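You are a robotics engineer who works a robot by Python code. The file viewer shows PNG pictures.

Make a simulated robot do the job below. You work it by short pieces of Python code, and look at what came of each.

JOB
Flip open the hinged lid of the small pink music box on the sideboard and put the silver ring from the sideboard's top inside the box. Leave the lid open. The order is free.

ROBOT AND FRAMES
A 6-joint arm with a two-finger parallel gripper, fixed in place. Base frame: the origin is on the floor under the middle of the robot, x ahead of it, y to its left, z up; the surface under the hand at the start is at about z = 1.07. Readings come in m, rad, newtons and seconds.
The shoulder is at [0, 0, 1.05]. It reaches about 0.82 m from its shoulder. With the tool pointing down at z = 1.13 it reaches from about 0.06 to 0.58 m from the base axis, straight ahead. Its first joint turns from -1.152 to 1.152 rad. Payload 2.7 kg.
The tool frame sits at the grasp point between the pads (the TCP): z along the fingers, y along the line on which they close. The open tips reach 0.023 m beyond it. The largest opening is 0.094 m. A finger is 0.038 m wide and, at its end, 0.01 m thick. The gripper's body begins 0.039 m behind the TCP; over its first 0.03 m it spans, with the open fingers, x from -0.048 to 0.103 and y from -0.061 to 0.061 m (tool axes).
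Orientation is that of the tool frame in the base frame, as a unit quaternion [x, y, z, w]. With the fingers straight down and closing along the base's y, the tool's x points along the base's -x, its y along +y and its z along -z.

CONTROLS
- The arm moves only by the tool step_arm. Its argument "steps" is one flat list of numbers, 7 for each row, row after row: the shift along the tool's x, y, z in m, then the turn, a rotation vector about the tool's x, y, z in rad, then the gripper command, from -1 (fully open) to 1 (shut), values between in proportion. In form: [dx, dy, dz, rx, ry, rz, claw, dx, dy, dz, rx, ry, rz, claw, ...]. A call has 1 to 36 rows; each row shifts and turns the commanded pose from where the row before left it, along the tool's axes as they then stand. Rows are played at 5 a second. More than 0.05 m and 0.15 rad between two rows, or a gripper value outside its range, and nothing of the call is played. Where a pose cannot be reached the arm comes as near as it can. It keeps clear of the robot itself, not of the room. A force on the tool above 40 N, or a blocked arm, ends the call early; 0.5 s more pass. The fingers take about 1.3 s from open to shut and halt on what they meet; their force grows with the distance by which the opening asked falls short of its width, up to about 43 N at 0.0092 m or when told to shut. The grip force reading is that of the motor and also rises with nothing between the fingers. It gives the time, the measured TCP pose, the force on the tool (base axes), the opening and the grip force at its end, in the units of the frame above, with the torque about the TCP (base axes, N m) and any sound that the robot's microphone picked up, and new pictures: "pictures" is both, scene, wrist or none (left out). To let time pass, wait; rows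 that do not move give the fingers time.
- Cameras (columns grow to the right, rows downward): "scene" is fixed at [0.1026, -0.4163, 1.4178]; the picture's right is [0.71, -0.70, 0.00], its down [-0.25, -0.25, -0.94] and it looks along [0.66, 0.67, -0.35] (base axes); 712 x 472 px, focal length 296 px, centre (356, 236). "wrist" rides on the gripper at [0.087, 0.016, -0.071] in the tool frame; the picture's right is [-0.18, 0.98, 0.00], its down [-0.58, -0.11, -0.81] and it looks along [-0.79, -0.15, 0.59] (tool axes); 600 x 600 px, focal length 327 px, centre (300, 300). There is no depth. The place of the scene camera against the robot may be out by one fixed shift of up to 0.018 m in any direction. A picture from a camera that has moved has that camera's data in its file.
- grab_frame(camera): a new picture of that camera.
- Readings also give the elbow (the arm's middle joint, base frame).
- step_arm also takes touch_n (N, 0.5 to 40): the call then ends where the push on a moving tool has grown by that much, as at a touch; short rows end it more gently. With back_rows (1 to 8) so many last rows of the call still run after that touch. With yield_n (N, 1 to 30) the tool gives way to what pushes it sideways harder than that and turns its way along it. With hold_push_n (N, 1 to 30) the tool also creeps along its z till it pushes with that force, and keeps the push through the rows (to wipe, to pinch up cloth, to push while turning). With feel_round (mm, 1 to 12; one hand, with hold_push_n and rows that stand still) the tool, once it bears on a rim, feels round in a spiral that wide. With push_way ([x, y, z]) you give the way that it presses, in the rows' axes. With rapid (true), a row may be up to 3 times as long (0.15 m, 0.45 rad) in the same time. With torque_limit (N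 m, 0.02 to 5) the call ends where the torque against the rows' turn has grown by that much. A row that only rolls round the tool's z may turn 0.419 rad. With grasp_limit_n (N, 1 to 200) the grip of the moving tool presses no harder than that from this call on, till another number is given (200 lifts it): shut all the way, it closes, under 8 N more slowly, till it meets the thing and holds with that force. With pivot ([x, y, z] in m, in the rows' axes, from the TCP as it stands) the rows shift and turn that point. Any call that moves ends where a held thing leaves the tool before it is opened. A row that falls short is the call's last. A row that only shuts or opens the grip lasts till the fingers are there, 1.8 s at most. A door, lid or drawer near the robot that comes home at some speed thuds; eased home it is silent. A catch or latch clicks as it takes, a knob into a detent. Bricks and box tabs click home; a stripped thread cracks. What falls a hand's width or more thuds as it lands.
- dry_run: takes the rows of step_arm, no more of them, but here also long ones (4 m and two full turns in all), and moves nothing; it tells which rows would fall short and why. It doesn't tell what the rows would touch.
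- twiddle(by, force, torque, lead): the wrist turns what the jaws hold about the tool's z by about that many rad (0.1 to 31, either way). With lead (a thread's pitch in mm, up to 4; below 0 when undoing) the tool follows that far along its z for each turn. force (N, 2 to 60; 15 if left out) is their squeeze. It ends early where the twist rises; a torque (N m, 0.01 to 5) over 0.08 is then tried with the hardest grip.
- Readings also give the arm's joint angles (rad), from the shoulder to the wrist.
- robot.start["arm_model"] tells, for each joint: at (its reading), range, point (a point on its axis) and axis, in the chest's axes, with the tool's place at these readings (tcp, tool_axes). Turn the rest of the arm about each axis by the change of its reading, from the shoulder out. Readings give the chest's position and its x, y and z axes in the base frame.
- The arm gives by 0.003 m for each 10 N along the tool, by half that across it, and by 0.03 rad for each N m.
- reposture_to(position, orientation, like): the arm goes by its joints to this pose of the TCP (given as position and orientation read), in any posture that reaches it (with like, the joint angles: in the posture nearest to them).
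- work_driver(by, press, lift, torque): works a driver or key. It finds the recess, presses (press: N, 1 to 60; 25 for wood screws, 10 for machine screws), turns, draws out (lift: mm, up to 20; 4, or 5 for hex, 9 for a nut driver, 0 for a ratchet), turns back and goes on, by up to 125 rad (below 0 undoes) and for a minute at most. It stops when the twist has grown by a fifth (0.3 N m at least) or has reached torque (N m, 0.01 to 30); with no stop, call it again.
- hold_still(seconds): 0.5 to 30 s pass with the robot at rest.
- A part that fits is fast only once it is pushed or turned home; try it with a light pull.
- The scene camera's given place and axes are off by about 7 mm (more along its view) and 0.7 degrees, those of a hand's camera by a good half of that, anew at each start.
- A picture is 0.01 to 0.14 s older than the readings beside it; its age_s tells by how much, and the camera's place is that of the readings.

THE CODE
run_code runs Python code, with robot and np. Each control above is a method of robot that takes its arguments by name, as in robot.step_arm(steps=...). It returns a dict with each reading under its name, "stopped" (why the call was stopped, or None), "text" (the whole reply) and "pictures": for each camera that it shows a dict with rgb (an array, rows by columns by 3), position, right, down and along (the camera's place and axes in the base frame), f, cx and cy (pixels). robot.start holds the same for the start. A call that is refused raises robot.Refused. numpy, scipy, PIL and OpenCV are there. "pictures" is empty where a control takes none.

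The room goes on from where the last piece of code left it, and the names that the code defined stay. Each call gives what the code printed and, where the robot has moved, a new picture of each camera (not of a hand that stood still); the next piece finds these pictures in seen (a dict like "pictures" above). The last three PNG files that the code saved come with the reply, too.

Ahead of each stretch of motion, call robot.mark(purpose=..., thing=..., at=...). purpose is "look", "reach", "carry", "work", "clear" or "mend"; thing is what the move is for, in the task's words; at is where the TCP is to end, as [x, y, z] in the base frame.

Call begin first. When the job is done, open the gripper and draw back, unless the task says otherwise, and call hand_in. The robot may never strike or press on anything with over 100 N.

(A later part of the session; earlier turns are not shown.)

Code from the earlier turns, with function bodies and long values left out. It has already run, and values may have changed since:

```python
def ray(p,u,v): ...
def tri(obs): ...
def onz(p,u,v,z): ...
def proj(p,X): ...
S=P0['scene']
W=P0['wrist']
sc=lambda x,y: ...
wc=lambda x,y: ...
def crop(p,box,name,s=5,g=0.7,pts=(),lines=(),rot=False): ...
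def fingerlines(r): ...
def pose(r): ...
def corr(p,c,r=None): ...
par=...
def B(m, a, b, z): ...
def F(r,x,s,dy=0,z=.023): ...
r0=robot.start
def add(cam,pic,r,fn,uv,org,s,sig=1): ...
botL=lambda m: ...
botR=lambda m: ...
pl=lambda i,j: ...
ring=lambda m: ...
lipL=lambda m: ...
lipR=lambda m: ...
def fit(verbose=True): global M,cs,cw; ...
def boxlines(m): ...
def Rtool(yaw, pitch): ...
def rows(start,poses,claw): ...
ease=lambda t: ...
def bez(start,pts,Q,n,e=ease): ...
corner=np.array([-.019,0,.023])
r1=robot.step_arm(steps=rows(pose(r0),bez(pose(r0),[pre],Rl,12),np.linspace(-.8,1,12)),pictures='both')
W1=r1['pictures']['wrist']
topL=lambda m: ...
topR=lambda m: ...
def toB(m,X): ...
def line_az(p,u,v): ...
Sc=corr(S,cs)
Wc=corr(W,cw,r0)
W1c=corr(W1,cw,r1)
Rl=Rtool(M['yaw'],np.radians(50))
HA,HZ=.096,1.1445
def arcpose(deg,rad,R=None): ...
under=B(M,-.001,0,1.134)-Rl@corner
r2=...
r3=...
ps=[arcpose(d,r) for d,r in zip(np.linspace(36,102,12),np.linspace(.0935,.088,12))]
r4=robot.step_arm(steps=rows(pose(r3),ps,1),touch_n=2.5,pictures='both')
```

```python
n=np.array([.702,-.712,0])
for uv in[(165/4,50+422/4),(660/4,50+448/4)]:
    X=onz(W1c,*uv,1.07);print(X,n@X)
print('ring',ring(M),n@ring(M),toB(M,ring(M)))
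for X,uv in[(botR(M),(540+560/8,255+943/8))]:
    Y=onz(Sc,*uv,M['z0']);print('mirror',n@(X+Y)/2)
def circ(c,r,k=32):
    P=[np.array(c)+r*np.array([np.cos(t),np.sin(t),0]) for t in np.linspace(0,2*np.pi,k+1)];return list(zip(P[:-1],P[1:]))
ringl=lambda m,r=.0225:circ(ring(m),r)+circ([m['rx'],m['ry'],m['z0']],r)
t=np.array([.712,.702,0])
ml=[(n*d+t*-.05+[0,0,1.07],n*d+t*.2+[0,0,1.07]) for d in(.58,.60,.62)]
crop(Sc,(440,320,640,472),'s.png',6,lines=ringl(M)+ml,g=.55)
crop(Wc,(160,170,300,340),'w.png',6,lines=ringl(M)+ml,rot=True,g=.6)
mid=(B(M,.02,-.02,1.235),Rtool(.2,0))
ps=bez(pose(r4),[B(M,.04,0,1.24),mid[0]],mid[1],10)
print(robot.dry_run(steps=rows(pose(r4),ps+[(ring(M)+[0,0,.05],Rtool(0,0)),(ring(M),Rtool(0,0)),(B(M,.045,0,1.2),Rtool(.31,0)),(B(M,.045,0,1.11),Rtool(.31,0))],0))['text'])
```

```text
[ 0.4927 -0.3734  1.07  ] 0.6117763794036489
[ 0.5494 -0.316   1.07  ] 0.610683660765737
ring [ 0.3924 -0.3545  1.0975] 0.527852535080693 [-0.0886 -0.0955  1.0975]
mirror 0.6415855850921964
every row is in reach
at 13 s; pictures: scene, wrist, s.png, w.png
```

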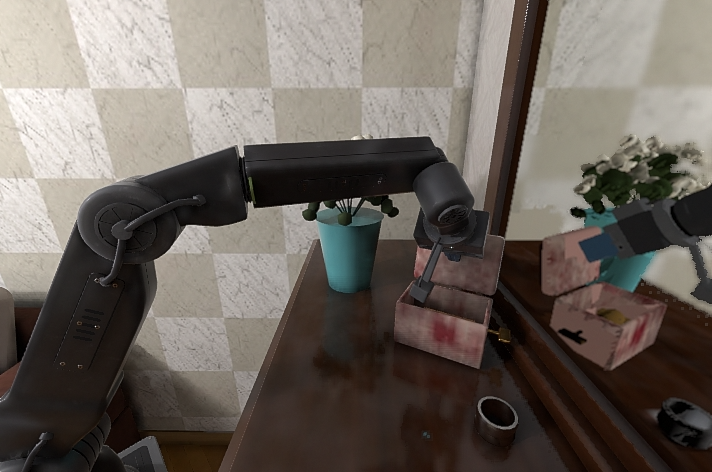

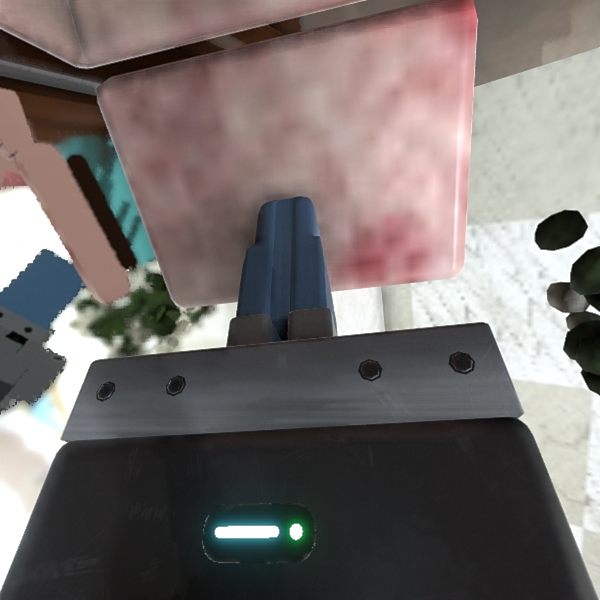

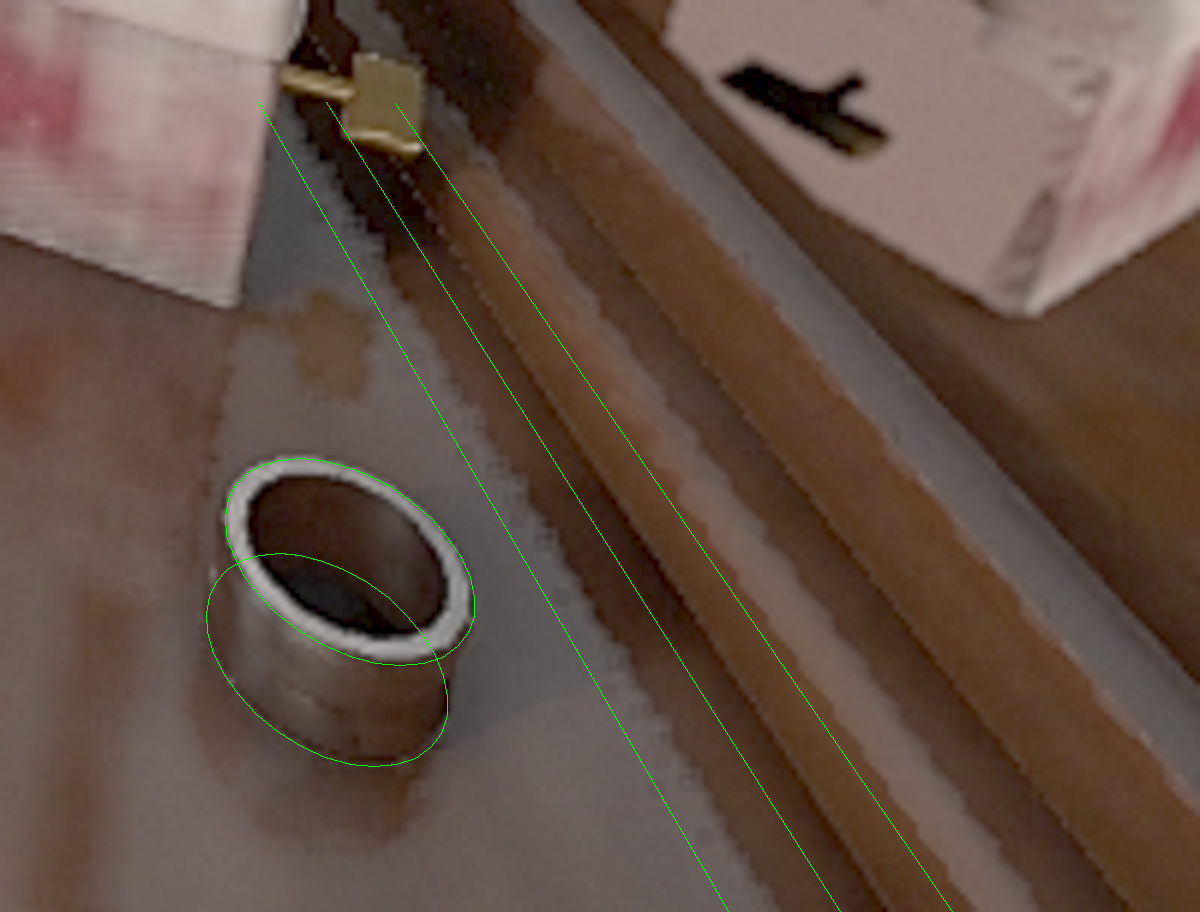

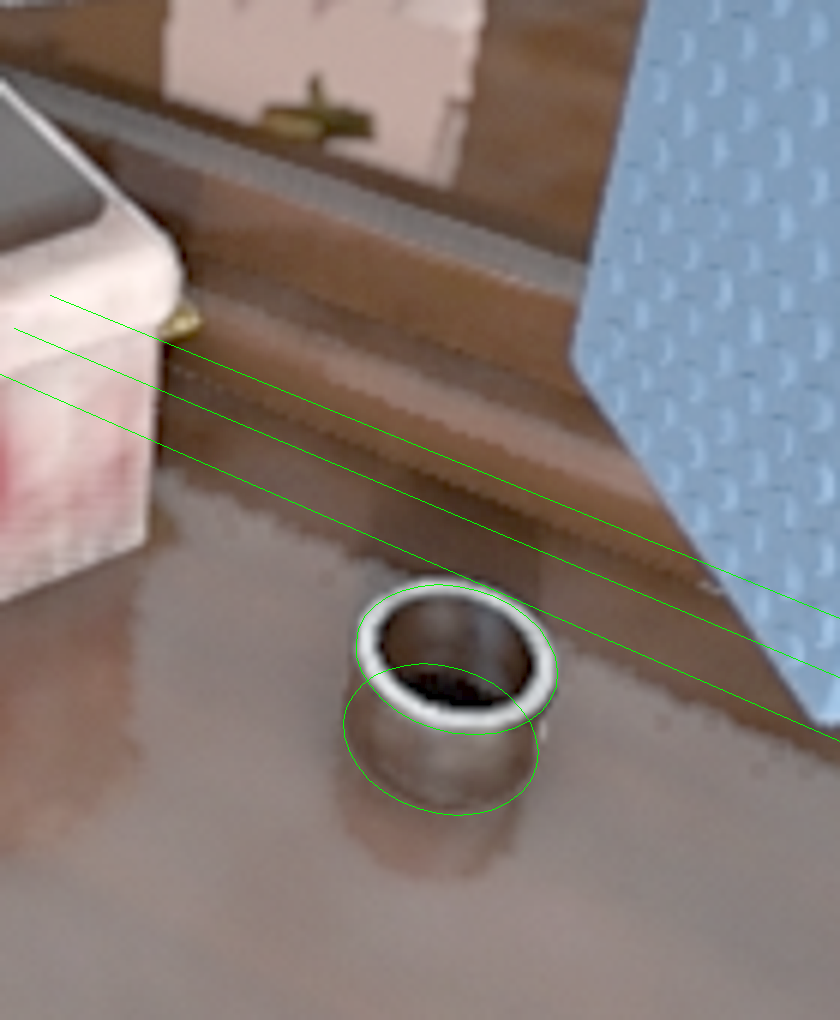

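```python
mid=(B(M,.02,-.02,1.232),Rtool(.2,0))
ps=bez(pose(r4),[B(M,.045,0,1.238),mid[0]],mid[1],10)
robot.mark(purpose='clear',thing='lid of the music box',at=mid[0].tolist())
r5=robot.step_arm(steps=rows(pose(r4),ps,[1,1,.7,.4,.1,-.2,-.5,-.5,-.5,-.5]),pictures='both')
print(r5['text'])
W5=corr(r5['pictures']['wrist'],cw,r5);S5=corr(r5['pictures']['scene'],cs)
crop(W5,(0,0,600,400),'w.png',2,lines=boxlines(M)[:8]+boxlines(M)[12:],rot=True,g=.8)
crop(S5,(370,180,712,400),'s.png',4)
```

```text
time: 15.2
position: [0.4715, -0.2499, 1.2314]
orientation: [-0.1, 0.995, 0.002, -0.003]
contact_force: [-0.2, 0.3, 0.1]
ft_torque: [0.0, 0.03, -0.02]
gripper_width: 0.0709
gripper_force: 0.1
joint angles: [0.396, 0.787, 0.0, 0.396, 0.003, 1.963, -0.595]
elbow: [0.2281, -0.0956, 1.2541]
joints allow a turn about the tool's z of: [3.491, -2.269]
chest position: [-0.0001, 0.0002, 1.0505]
chest axes: [[1.0, 0.0, 0.0], [0.0, 1.0, 0.0], [0.0, 0.0, 1.0]]
at 15 s; pictures: scene, wrist, w.png, s.png
```

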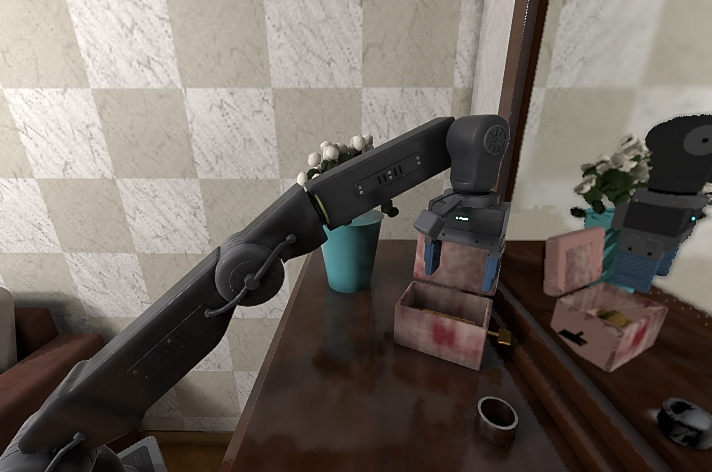

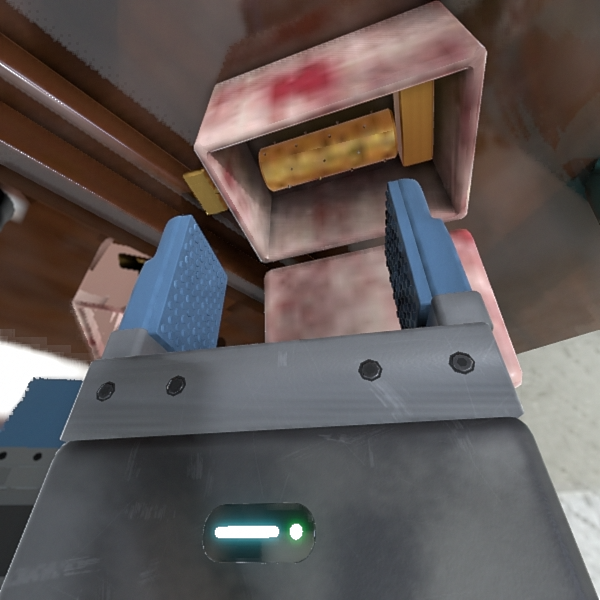

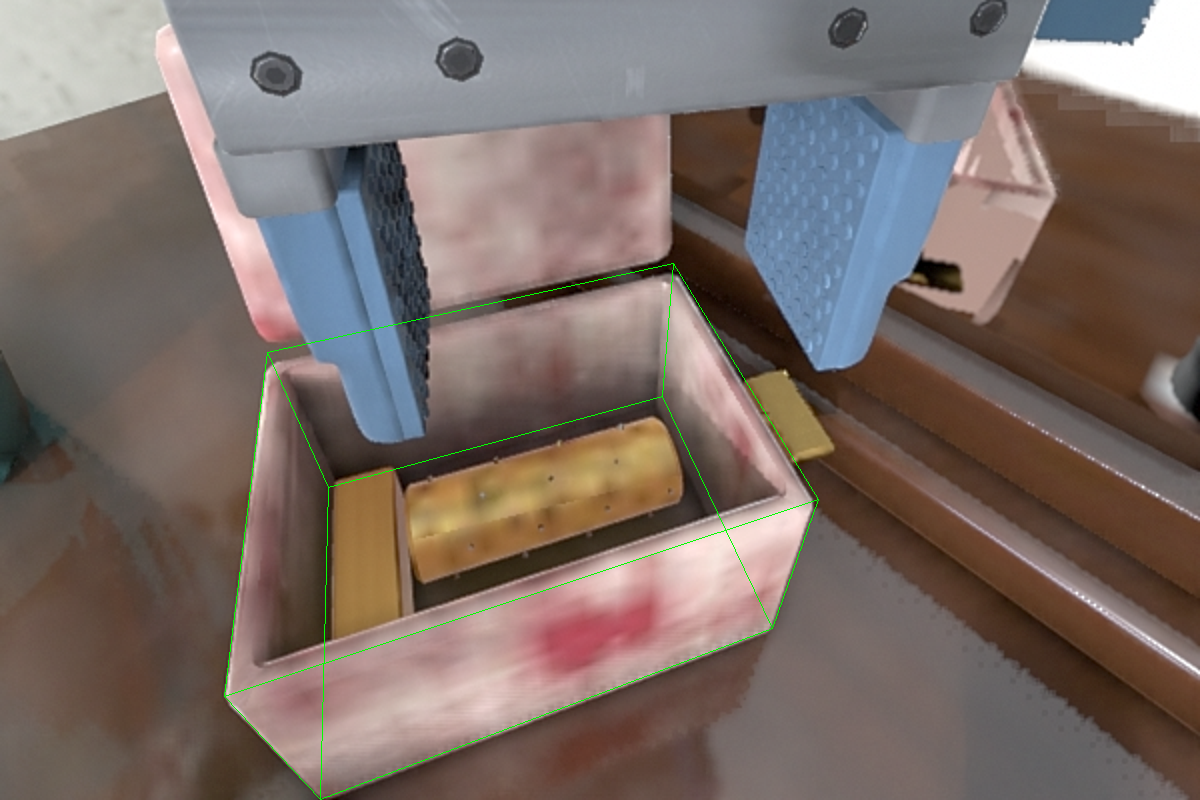

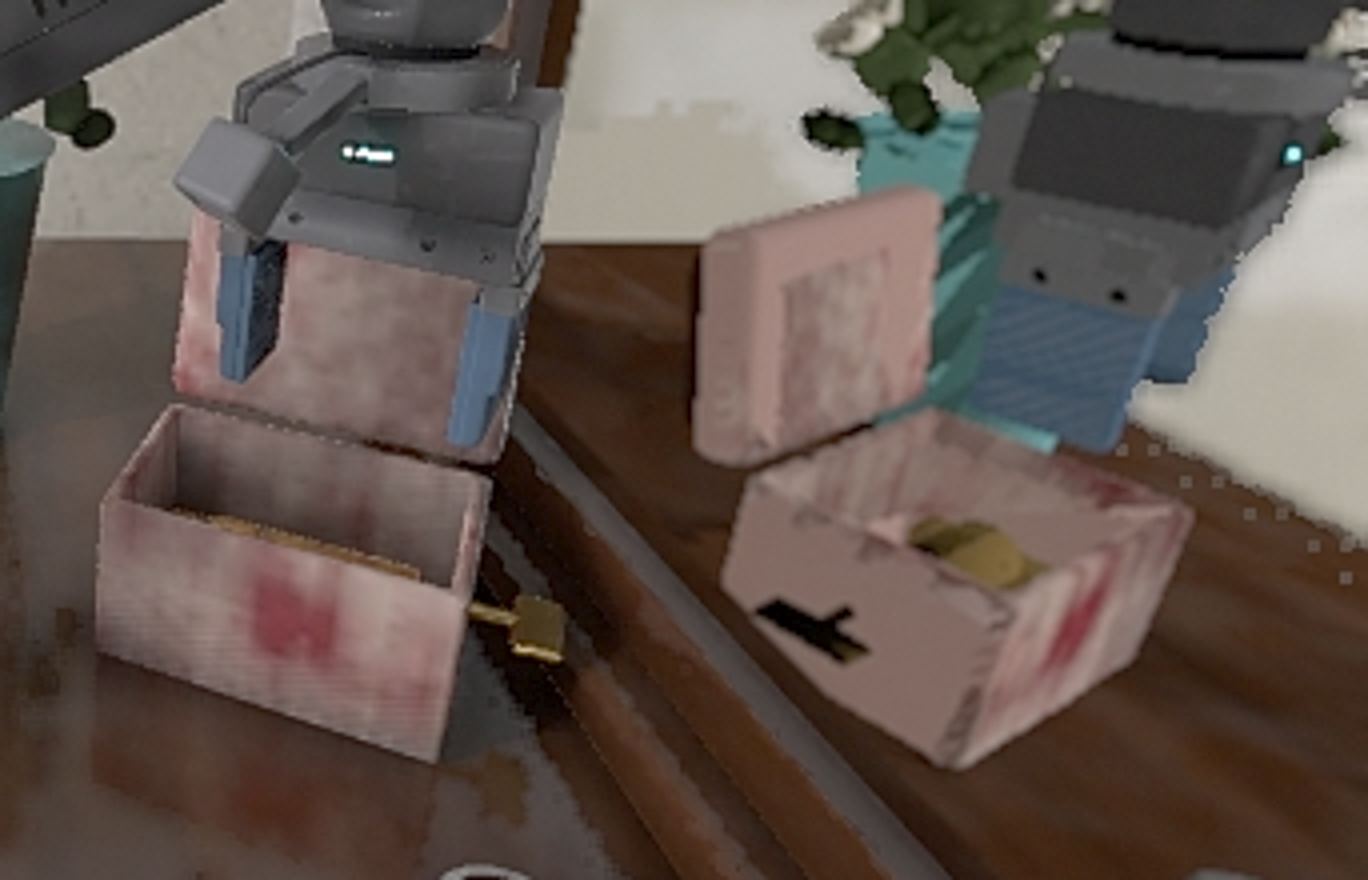

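```python
crop(W5,(180,30,500,280),'w.png',4,rot=True,g=.5)
crop(S5,(390,270,510,350),'s.png',10,g=.55)
crop(S5,(545,270,675,380),'s2.png',9,g=.55)
```

```text
at 15 s; pictures: w.png, s.png, s2.png
```

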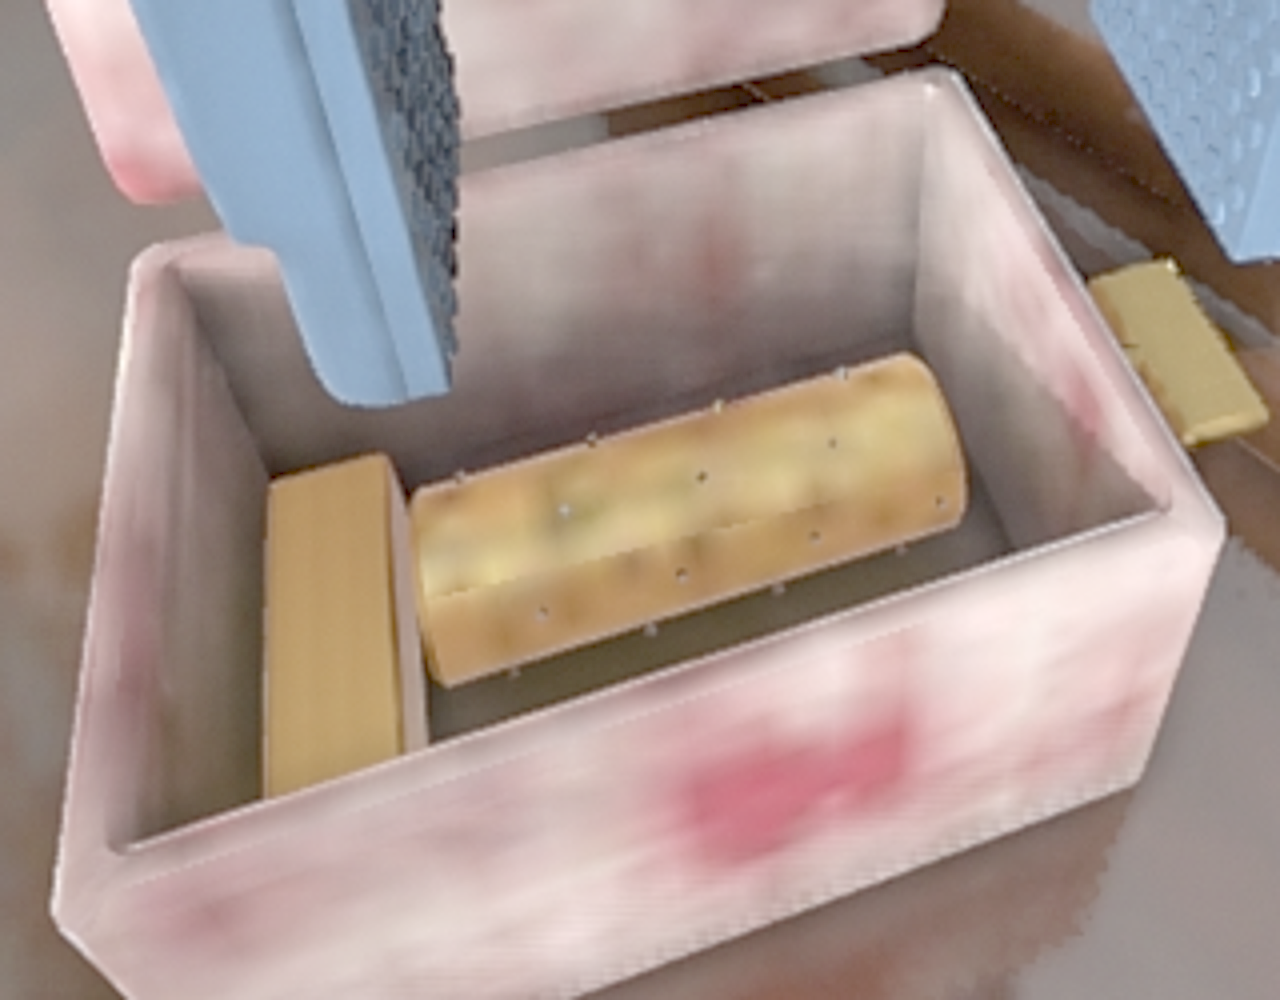

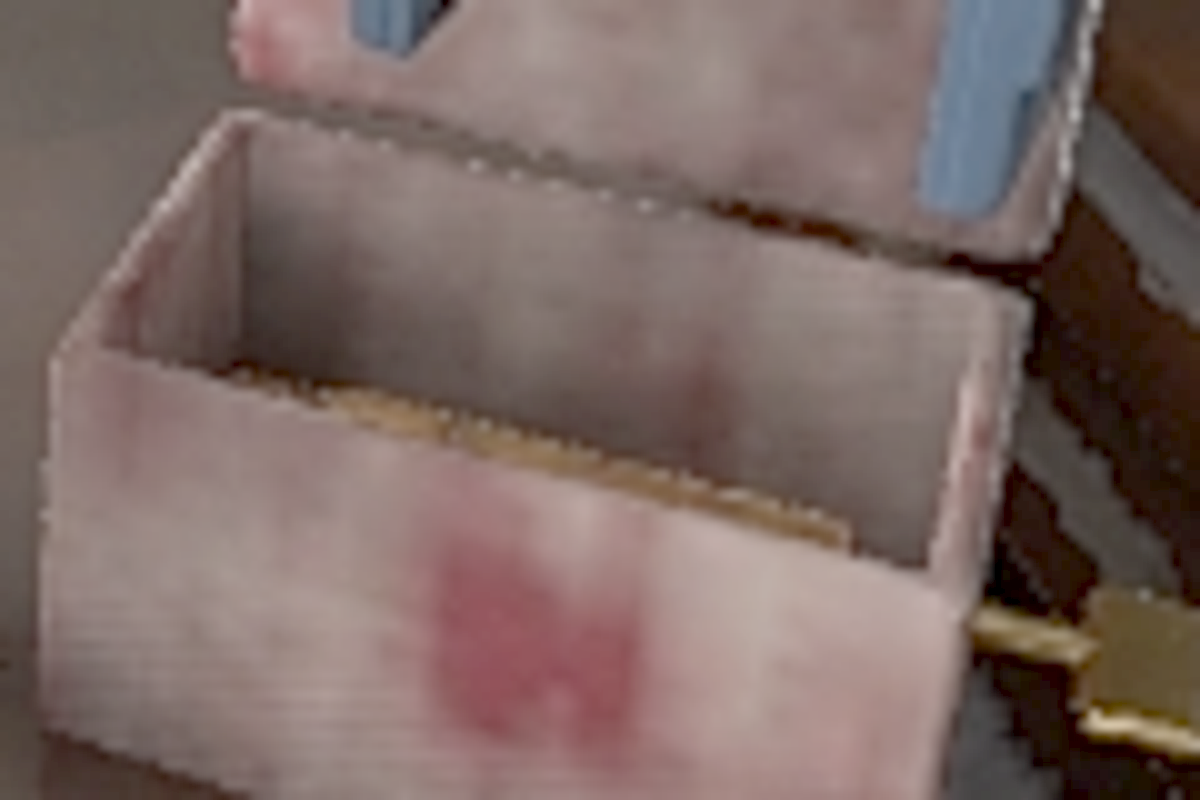

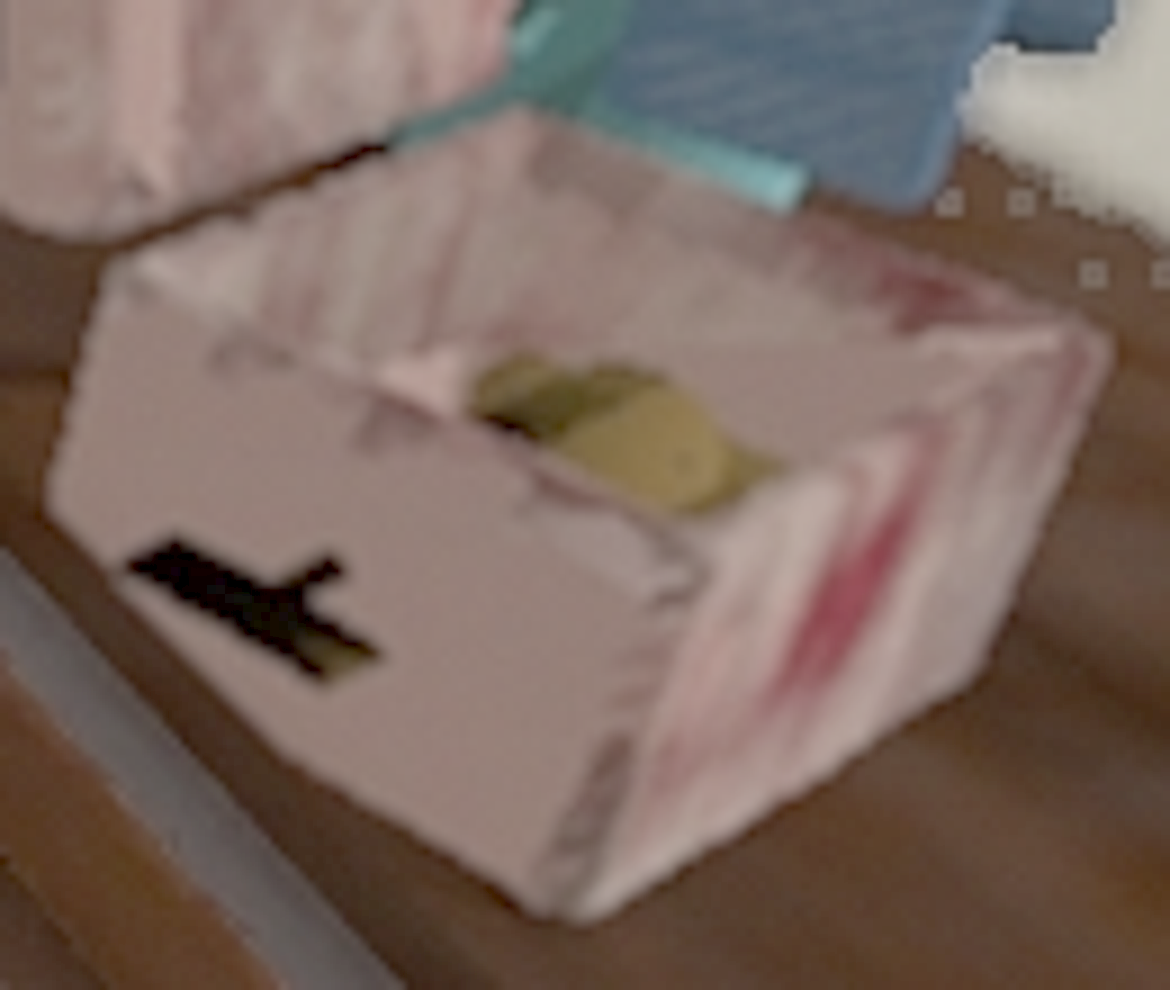

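```python
w5=lambda x,y:(W5,500-x/4,280-y/4)
s5=lambda x,y:(S5,390+x/10,270+y/10)
def l2(p,u,v):
    o,d=ray(p,u,v);a=toB(M,o);b=toB(M,o+d)-a
    a=a[[0,2]];b=b[[0,2]];b/=np.linalg.norm(b);return a,np.array([-b[1],b[0]])
A=[];bb=[]
for o,sg in[(w5(650,424),1),(w5(700,604),-1),(s5(600,457),1)]:
    a,nn=l2(*o);A.append([nn[0],nn[1],sg]);bb.append(nn@a)
dr=np.linalg.solve(A,bb);print('drum a,z,r',dr)
print('drum ends',toB(M,onz(*w5(425,590),dr[1]+dr[2])),toB(M,onz(*w5(958,440),dr[1]+dr[2])))
for nm,uv in[('in FL',(112,852)),('in FR',(1165,507)),('in BR',(930,92)),('in BL',(172,268)),('out BR',(950,62)),('out BL',(133,252)),('out FL',(52,915)),('out FR',(1228,525))]:
    print(nm,toB(M,onz(*w5(*uv),M['zr'])))
for z in(1.09,1.10,1.11): print('block',[toB(M,onz(*w5(*uv),z)) for uv in[(270,482),(385,452),(265,797),(403,752)]])
for z in(1.075,1.08,1.085,1.09): print('floor',[toB(M,onz(*w5(*uv),z)) for uv in[(912,335),(1012,550),(270,470),(700,660)]])
print('block back',tri([w5(385,452),s5(325,385)]))
# lid pose
print('lid TL',toB(M,tri([(W5,600-160/2,400-25/2),(corr(r4['pictures']['wrist'],cw,r4),600-280/2,400-245/2)])[0]))
print('lid BR',toB(M,tri([(W5,600-668/2,400-255/2),(S5,370+497/4,180+460/4),(corr(r4['pictures']['wrist'],cw,r4),600-1003/2,400-635/2)])[0]))
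```

```text
drum a,z,r [0.0471 1.1038 0.0139]
drum ends [0.0384 0.0334 1.1178] [ 0.0371 -0.0485  1.1178]
in FL [0.0053 0.0642 1.1434]
in FR [ 0.0056 -0.0623  1.1434]
in BR [ 0.0871 -0.0626  1.1434]
in BL [0.0863 0.0635 1.1434]
out BR [ 0.0934 -0.0691  1.1434]
out BL [0.0915 0.0696 1.1434]
out FL [0.0012 0.0695 1.1434]
out FR [ 0.001  -0.0687  1.1434]
block [array([0.082 , 0.0614, 1.09  ]), array([0.0818, 0.0417, 1.09  ]), array([0.0305, 0.0615, 1.09  ]), array([0.0306, 0.0419, 1.09  ])]
block [array([0.075, 0.059, 1.1  ]), array([0.0748, 0.0403, 1.1   ]), array([0.0259, 0.0591, 1.1   ]), array([0.0259, 0.0404, 1.1   ])]
block [array([0.068 , 0.0566, 1.11  ]), array([0.0678, 0.0388, 1.11  ]), array([0.0213, 0.0567, 1.11  ]), array([0.0213, 0.039 , 1.11  ])]
floor [array([ 0.0864, -0.0623,  1.075 ]), array([ 0.0382, -0.0626,  1.075 ]), array([0.0951, 0.065 , 1.075 ]), array([ 0.0368, -0.0045,  1.075 ])]
floor [array([ 0.0831, -0.0608,  1.08  ]), array([ 0.0359, -0.0611,  1.08  ]), array([0.0915, 0.0638, 1.08  ]), array([ 0.0345, -0.0042,  1.08  ])]
floor [array([ 0.0797, -0.0592,  1.085 ]), array([ 0.0336, -0.0595,  1.085 ]), array([0.088 , 0.0626, 1.085 ]), array([ 0.0322, -0.0039,  1.085 ])]
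floor [array([ 0.0763, -0.0576,  1.09  ]), array([ 0.0313, -0.0579,  1.09  ]), array([0.0844, 0.0614, 1.09  ]), array([ 0.0299, -0.0036,  1.09  ])]
block back (array([ 0.5042, -0.1758,  1.103 ]), [np.float64(0.0007346862186090589), np.float64(0.0007346862186090935)])
lid TL [0.1206 0.069  1.2431]
lid BR [ 0.1044 -0.0697  1.1449]
at 15 s; pictures: none, as the robot has not moved
```

```python
Rg=Rtool(.1,0)
g=np.array([M['rx'],M['ry'],1.1035])-Rg@np.array([.004,0,0])
ps=bez(pose(r5),[g+[.01,.015,.135],g+[0,0,.10],g],Rg,13)
for p,R in ps: print(toB(M,p),np.linalg.norm((p-g)[:2]).round(4))
robot.mark(purpose='reach',thing='silver ring',at=g.tolist())
r6=robot.step_arm(steps=rows(pose(r5),ps,-.5),pictures='both')
print(r6['text'],g)
W6=corr(r6['pictures']['wrist'],cw,r6);S6=corr(r6['pictures']['scene'],cs)
crop(W6,(0,0,600,400),'w.png',2,lines=ringl(M)+fingerlines(r6),rot=True,g=.8)
```

```text
[ 0.0143 -0.0233  1.2317] 0.123
[ 0.0026 -0.0318  1.2322] 0.1085
[-0.0135 -0.0436  1.2319] 0.0886
[-0.031  -0.0564  1.2295] 0.0669
[-0.0473 -0.0684  1.2239] 0.0467
[-0.0609 -0.0785  1.2141] 0.0297
[-0.0711 -0.086   1.2   ] 0.017
[-0.0779 -0.0911  1.1821] 0.0086
[-0.0818 -0.0941  1.1616] 0.0036
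[-0.0838 -0.0956  1.1405] 0.0012
[-0.0845 -0.0962  1.1218] 0.0002
[-0.0847 -0.0963  1.1085] 0.0
[-0.0847 -0.0963  1.1035] 0.0
time: 18.3
position: [0.3967, -0.3539, 1.1029]
orientation: [-0.051, 0.999, 0.001, 0.001]
contact_force: [0.3, -0.3, 0.5]
ft_torque: [0.02, 0.0, -0.03]
gripper_width: 0.0709
gripper_force: 0.0
joint angles: [0.639, 0.618, 0.0, 1.1, 0.005, 1.424, -0.742]
elbow: [0.1672, -0.1219, 1.2975]
joints allow a turn about the tool's z of: [3.665, -2.269]
chest position: [-0.0001, 0.0002, 1.0505]
chest axes: [[1.0, 0.0, 0.0], [0.0, 1.0, 0.0], [0.0, 0.0, 1.0]] [ 0.3963 -0.3541  1.1035]
at 18 s; pictures: scene, wrist, w.png
```

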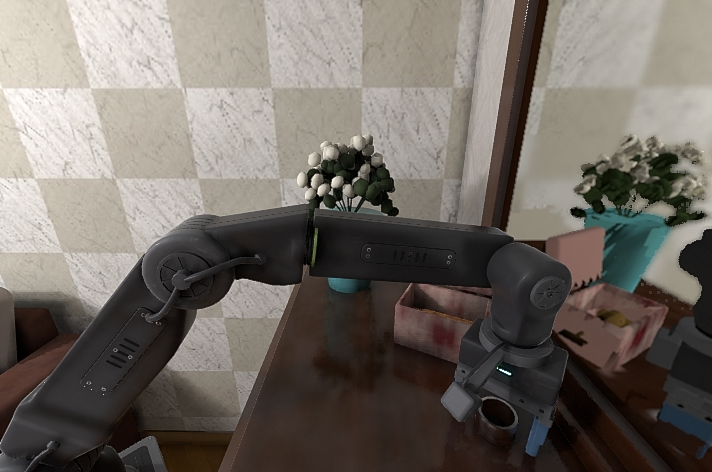

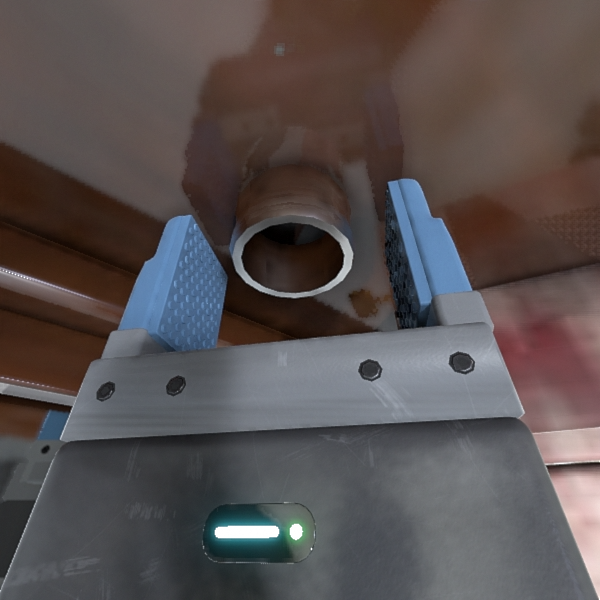

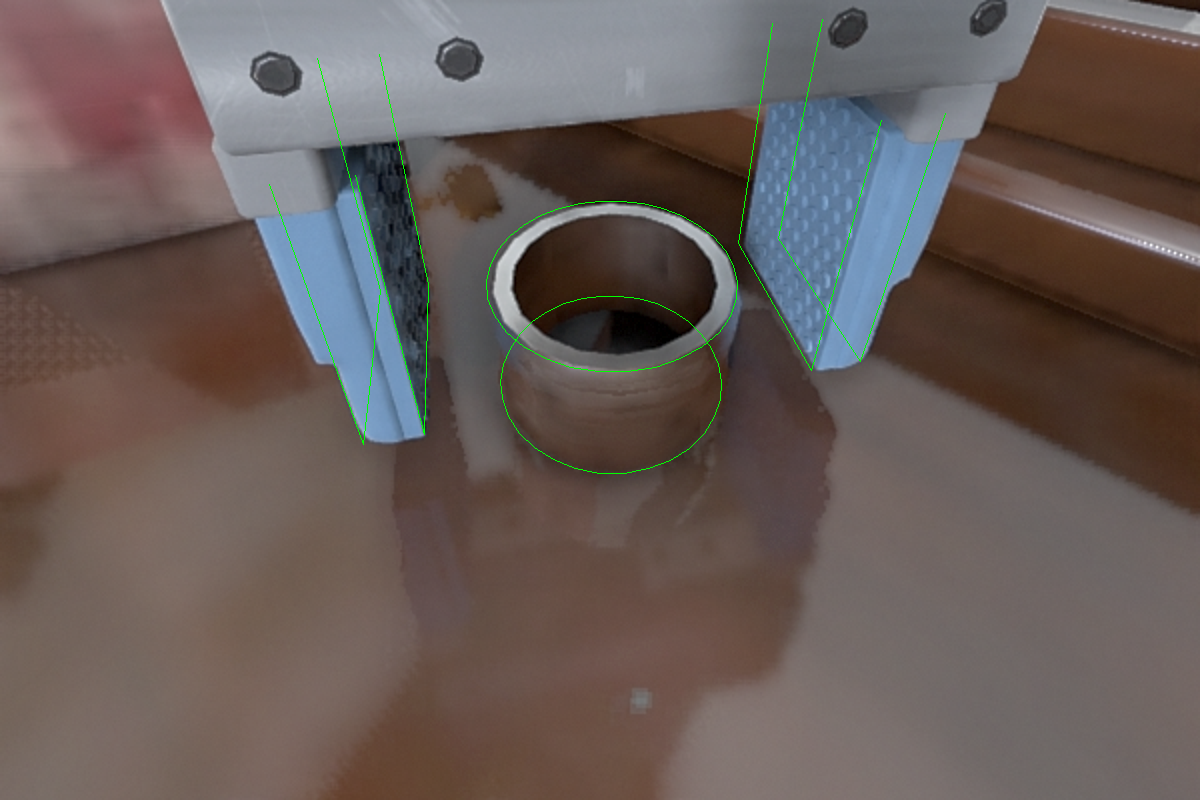

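```python
r7=robot.step_arm(steps=[0,0,0,0,0,0,1],grasp_limit_n=15,pictures='wrist')
print(r7['text'])
p7,R7=pose(r7)
off=R7.T@(np.array([M['rx'],M['ry'],(M['rz']+M['z0'])/2])-p7);off[1]=0;print(off)
Rp=Rtool(M['yaw'],np.radians(15))
hov=B(M,.0335,-.005,1.172)-Rp@off
if .038<r7['gripper_width']<.05:
    ps=bez(pose(r7),[p7+[0,0,.14],hov+[0,0,.06],hov],Rp,15)
    for p,R in ps: print(toB(M,p+R@off))
    robot.mark(purpose='carry',thing='silver ring',at=hov.tolist())
    r8=robot.step_arm(steps=rows(pose(r7),ps,1),pictures='both')
    print(r8['text'])
    W8=corr(r8['pictures']['wrist'],cw,r8)
    def heldl(r):
        p,R=pose(r);return [(p+R@a,p+R@b) for a,b in circ(off-[0,0,.0137],.022)]
    crop(W8,(0,0,600,400),'w.png',2,lines=heldl(r8)+boxlines(M)[:8],rot=True,g=.8)
```

```text
time: 20.9
position: [0.3968, -0.3538, 1.1031]
orientation: [-0.051, 0.999, 0.001, 0.001]
contact_force: [-0.4, 0.2, -0.1]
mean force: [-0.08, -0.01, -0.18]
ft_torque: [0.06, 0.01, -0.03]
gripper_width: 0.0425
gripper_force: 12.1
joint angles: [0.639, 0.618, 0.0, 1.1, 0.005, 1.426, -0.74]
elbow: [0.1672, -0.1219, 1.2975]
joints allow a turn about the tool's z of: [3.665, -2.269]
chest position: [-0.0001, 0.0002, 1.0505]
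chest axes: [[1.0, 0.0, 0.0], [0.0, 1.0, 0.0], [0.0, 0.0, 1.0]]
[0.0045 0.     0.0193]
[-0.0884 -0.0952  1.0891]
[-0.0875 -0.0946  1.1033]
[-0.0845 -0.0926  1.1232]
[-0.0782 -0.088   1.1455]
[-0.0678 -0.0803  1.1671]
[-0.0535 -0.0697  1.1853]
[-0.0365 -0.057   1.1984]
[-0.0186 -0.0435  1.2056]
[-0.0016 -0.0307  1.2071]
[ 0.0127 -0.0201  1.2037]
[ 0.0231 -0.0123  1.1969]
[ 0.0294 -0.0077  1.1884]
[ 0.0324 -0.0056  1.1802]
[ 0.0334 -0.005   1.1743]
[ 0.0335 -0.005   1.172 ]
time: 24.2
position: [0.4817, -0.2303, 1.1916]
orientation: [-0.152, 0.98, 0.019, 0.128]
contact_force: [-0.1, -0.8, 0.2]
ft_torque: [0.0, 0.0, 0.0]
gripper_width: 0.0421
gripper_force: 12.3
joint angles: [0.41, 0.515, 0.0, 0.984, 0.171, 1.445, -0.723]
elbow: [0.1668, -0.0731, 1.3151]
joints allow a turn about the tool's z of: [3.665, -2.269]
chest position: [-0.0001, 0.0002, 1.0505]
chest axes: [[1.0, 0.0, 0.0], [0.0, 1.0, 0.0], [0.0, 0.0, 1.0]]
at 24 s; pictures: scene, wrist, w.png
```

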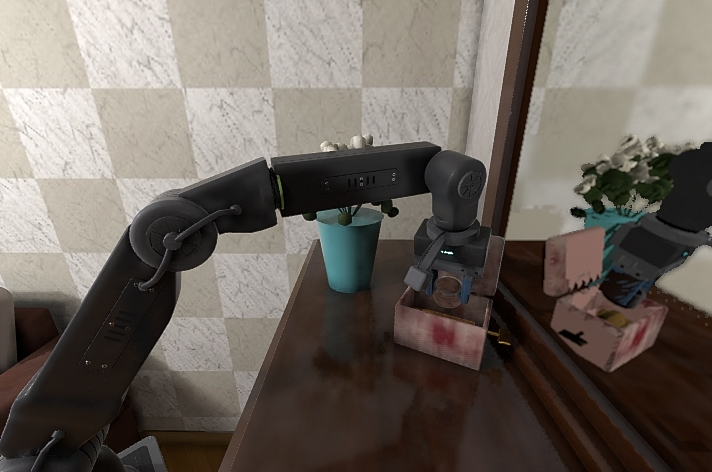

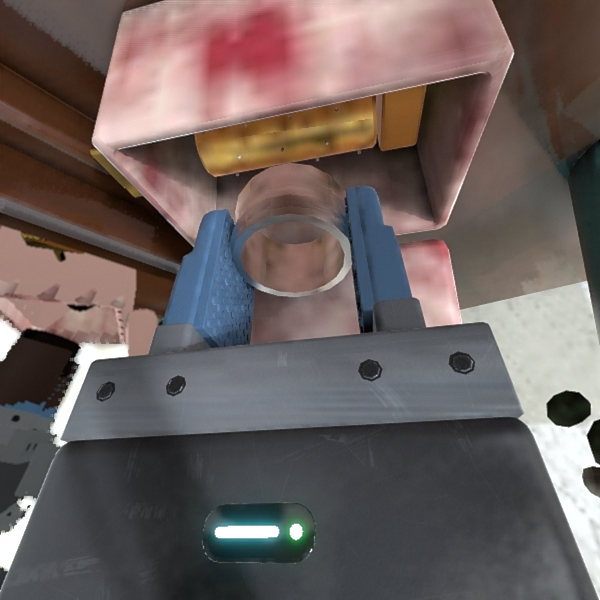

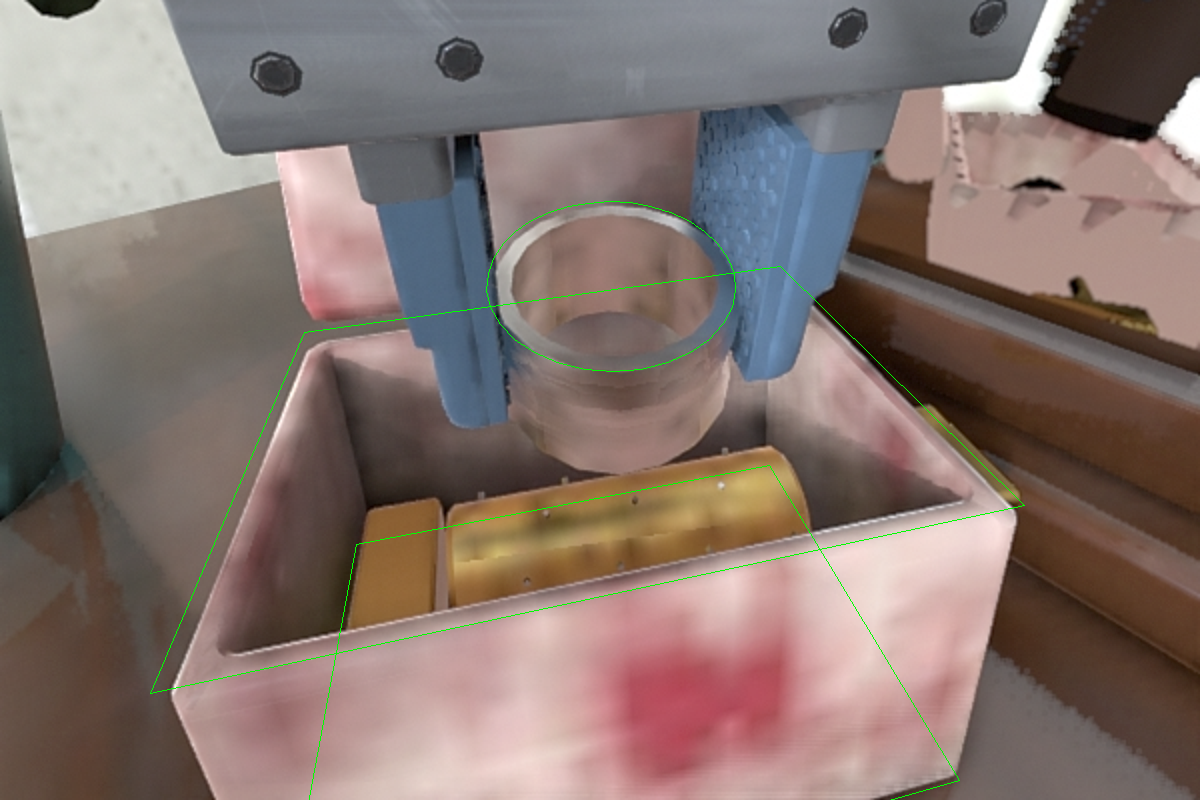

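```python
low=B(M,.0340,-.005,1.122)-Rp@off
robot.mark(purpose='carry',thing='silver ring',at=low.tolist())
r9=robot.step_arm(steps=rows(pose(r8),bez(pose(r8),[low],Rp,13,e=lambda t:1.4*t-.4*t*t),1),touch_n=2.0,pictures='both')
print(r9['text']);print('ring',toB(M,pose(r9)[0]+pose(r9)[1]@off))
W9=corr(r9['pictures']['wrist'],cw,r9)
crop(W9,(0,0,600,400),'w.png',2,lines=heldl(r9),rot=True,g=.8)
crop(r9['pictures']['scene'],(370,220,712,400),'s.png',4)
```

```text
time: 27.1
position: [0.4796, -0.2322, 1.1505]
orientation: [-0.152, 0.98, 0.02, 0.128]
contact_force: [-0.2, -0.1, -1.1]
ft_torque: [-0.02, 0.02, -0.03]
gripper_width: 0.042
gripper_force: 12.3
joint angles: [0.414, 0.506, 0.0, 1.126, 0.175, 1.316, -0.749]
elbow: [0.166, -0.0745, 1.3146]
joints allow a turn about the tool's z of: [3.665, -2.094]
chest position: [-0.0001, 0.0002, 1.0505]
chest axes: [[1.0, 0.0, 0.0], [0.0, 1.0, 0.0], [0.0, 0.0, 1.0]]
stopped in row 12: the force on the tool changed by as much as was asked; the commanded pose now lies on the row's line, as far along as the tool got
ring [ 0.0324 -0.0057  1.1307]
at 27 s; pictures: scene, wrist, w.png, s.png
```

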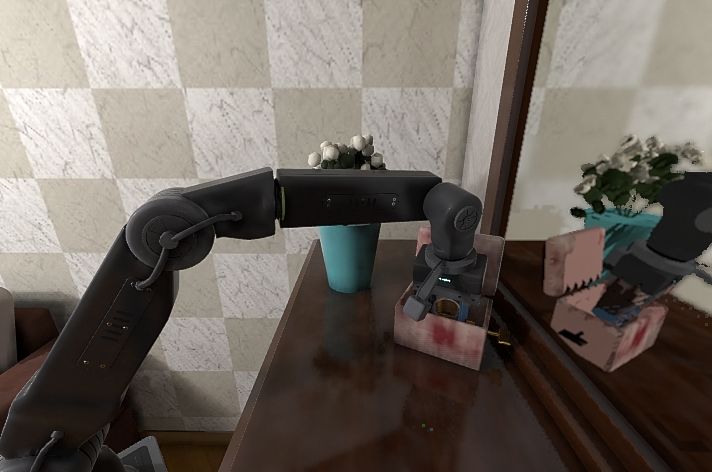

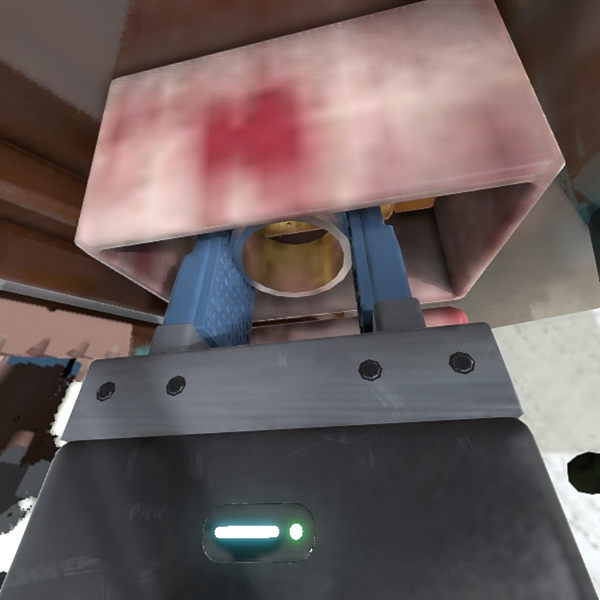

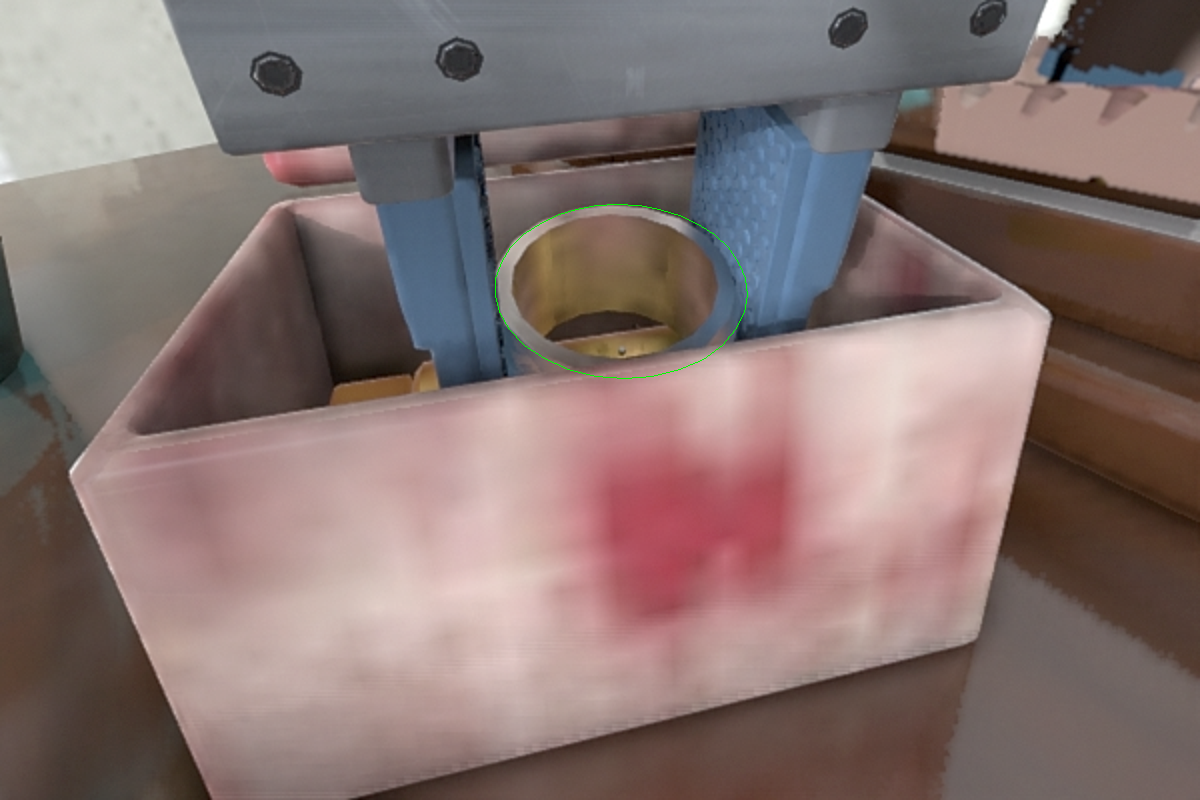

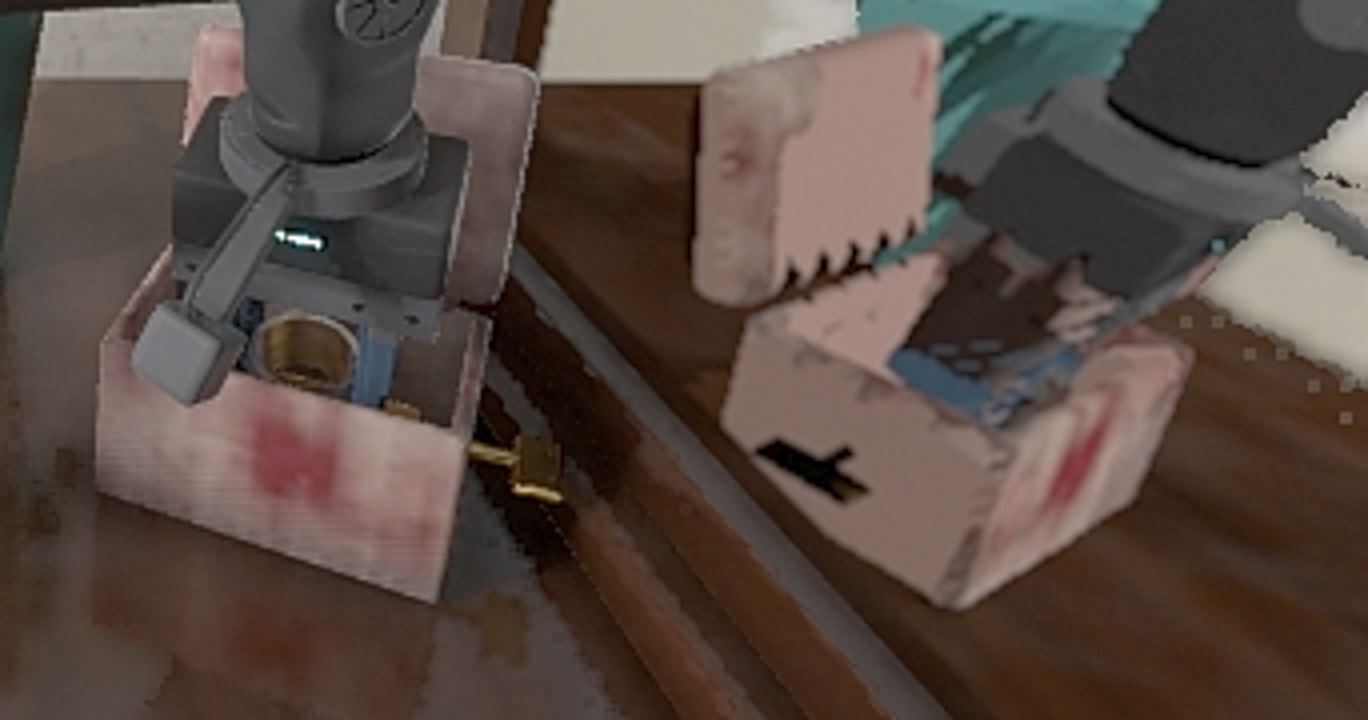

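```python
h=robot.hold_still(seconds=0.6);print(h['text']);print('ring',toB(M,pose(h)[0]+pose(h)[1]@off))
for nm,uv in[('in FL',(130,436)),('in FR',(1003,300)),('in BL',(297,212))]:
    print(nm,toB(M,onz(W9,600-uv[0]/2,400-uv[1]/2,M['zr'])))
A=[];bb=[]
for o,sg in[(w5(650,424),1),(w5(700,604),-1),(s5(600,457),1),((W8,600-620/2,400-474/2),1),((W9,600-620/2,400-333/2),1)]:
    a,nn=l2(*o);A.append([nn[0],nn[1],sg]);bb.append(nn@a)
d=np.linalg.lstsq(np.array(A),np.array(bb),rcond=None)[0];print(d,np.array(A)@d-bb)
print(r9['pictures']['wrist']['age_s'],pose(r9)[1].T@(r9['pictures']['wrist']['position']-pose(r9)[0]))
```

```text
time: 27.7
position: [0.4797, -0.2322, 1.1505]
orientation: [-0.152, 0.98, 0.02, 0.128]
contact_force: [-0.8, -0.2, -1.2]
mean force: [0.2, 0.08, -0.02]
ft_torque: [0.02, 0.0, 0.0]
gripper_width: 0.042
gripper_force: 12.2
joint angles: [0.414, 0.506, 0.0, 1.126, 0.175, 1.316, -0.749]
elbow: [0.166, -0.0745, 1.3146]
chest position: [-0.0001, 0.0002, 1.0505]
chest axes: [[1.0, 0.0, 0.0], [0.0, 1.0, 0.0], [0.0, 0.0, 1.0]]
ring [ 0.0325 -0.0057  1.1307]
in FL [0.006  0.0637 1.1434]
in FR [ 0.0056 -0.0623  1.1434]
in BL [0.0844 0.061  1.1434]
[0.0469 1.1042 0.014 ] [ 0.0002  0.      0.0003 -0.0004 -0.0001]
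0.023 [ 0.0846  0.0169 -0.07  ]
at 28 s; pictures: scene, wrist
```

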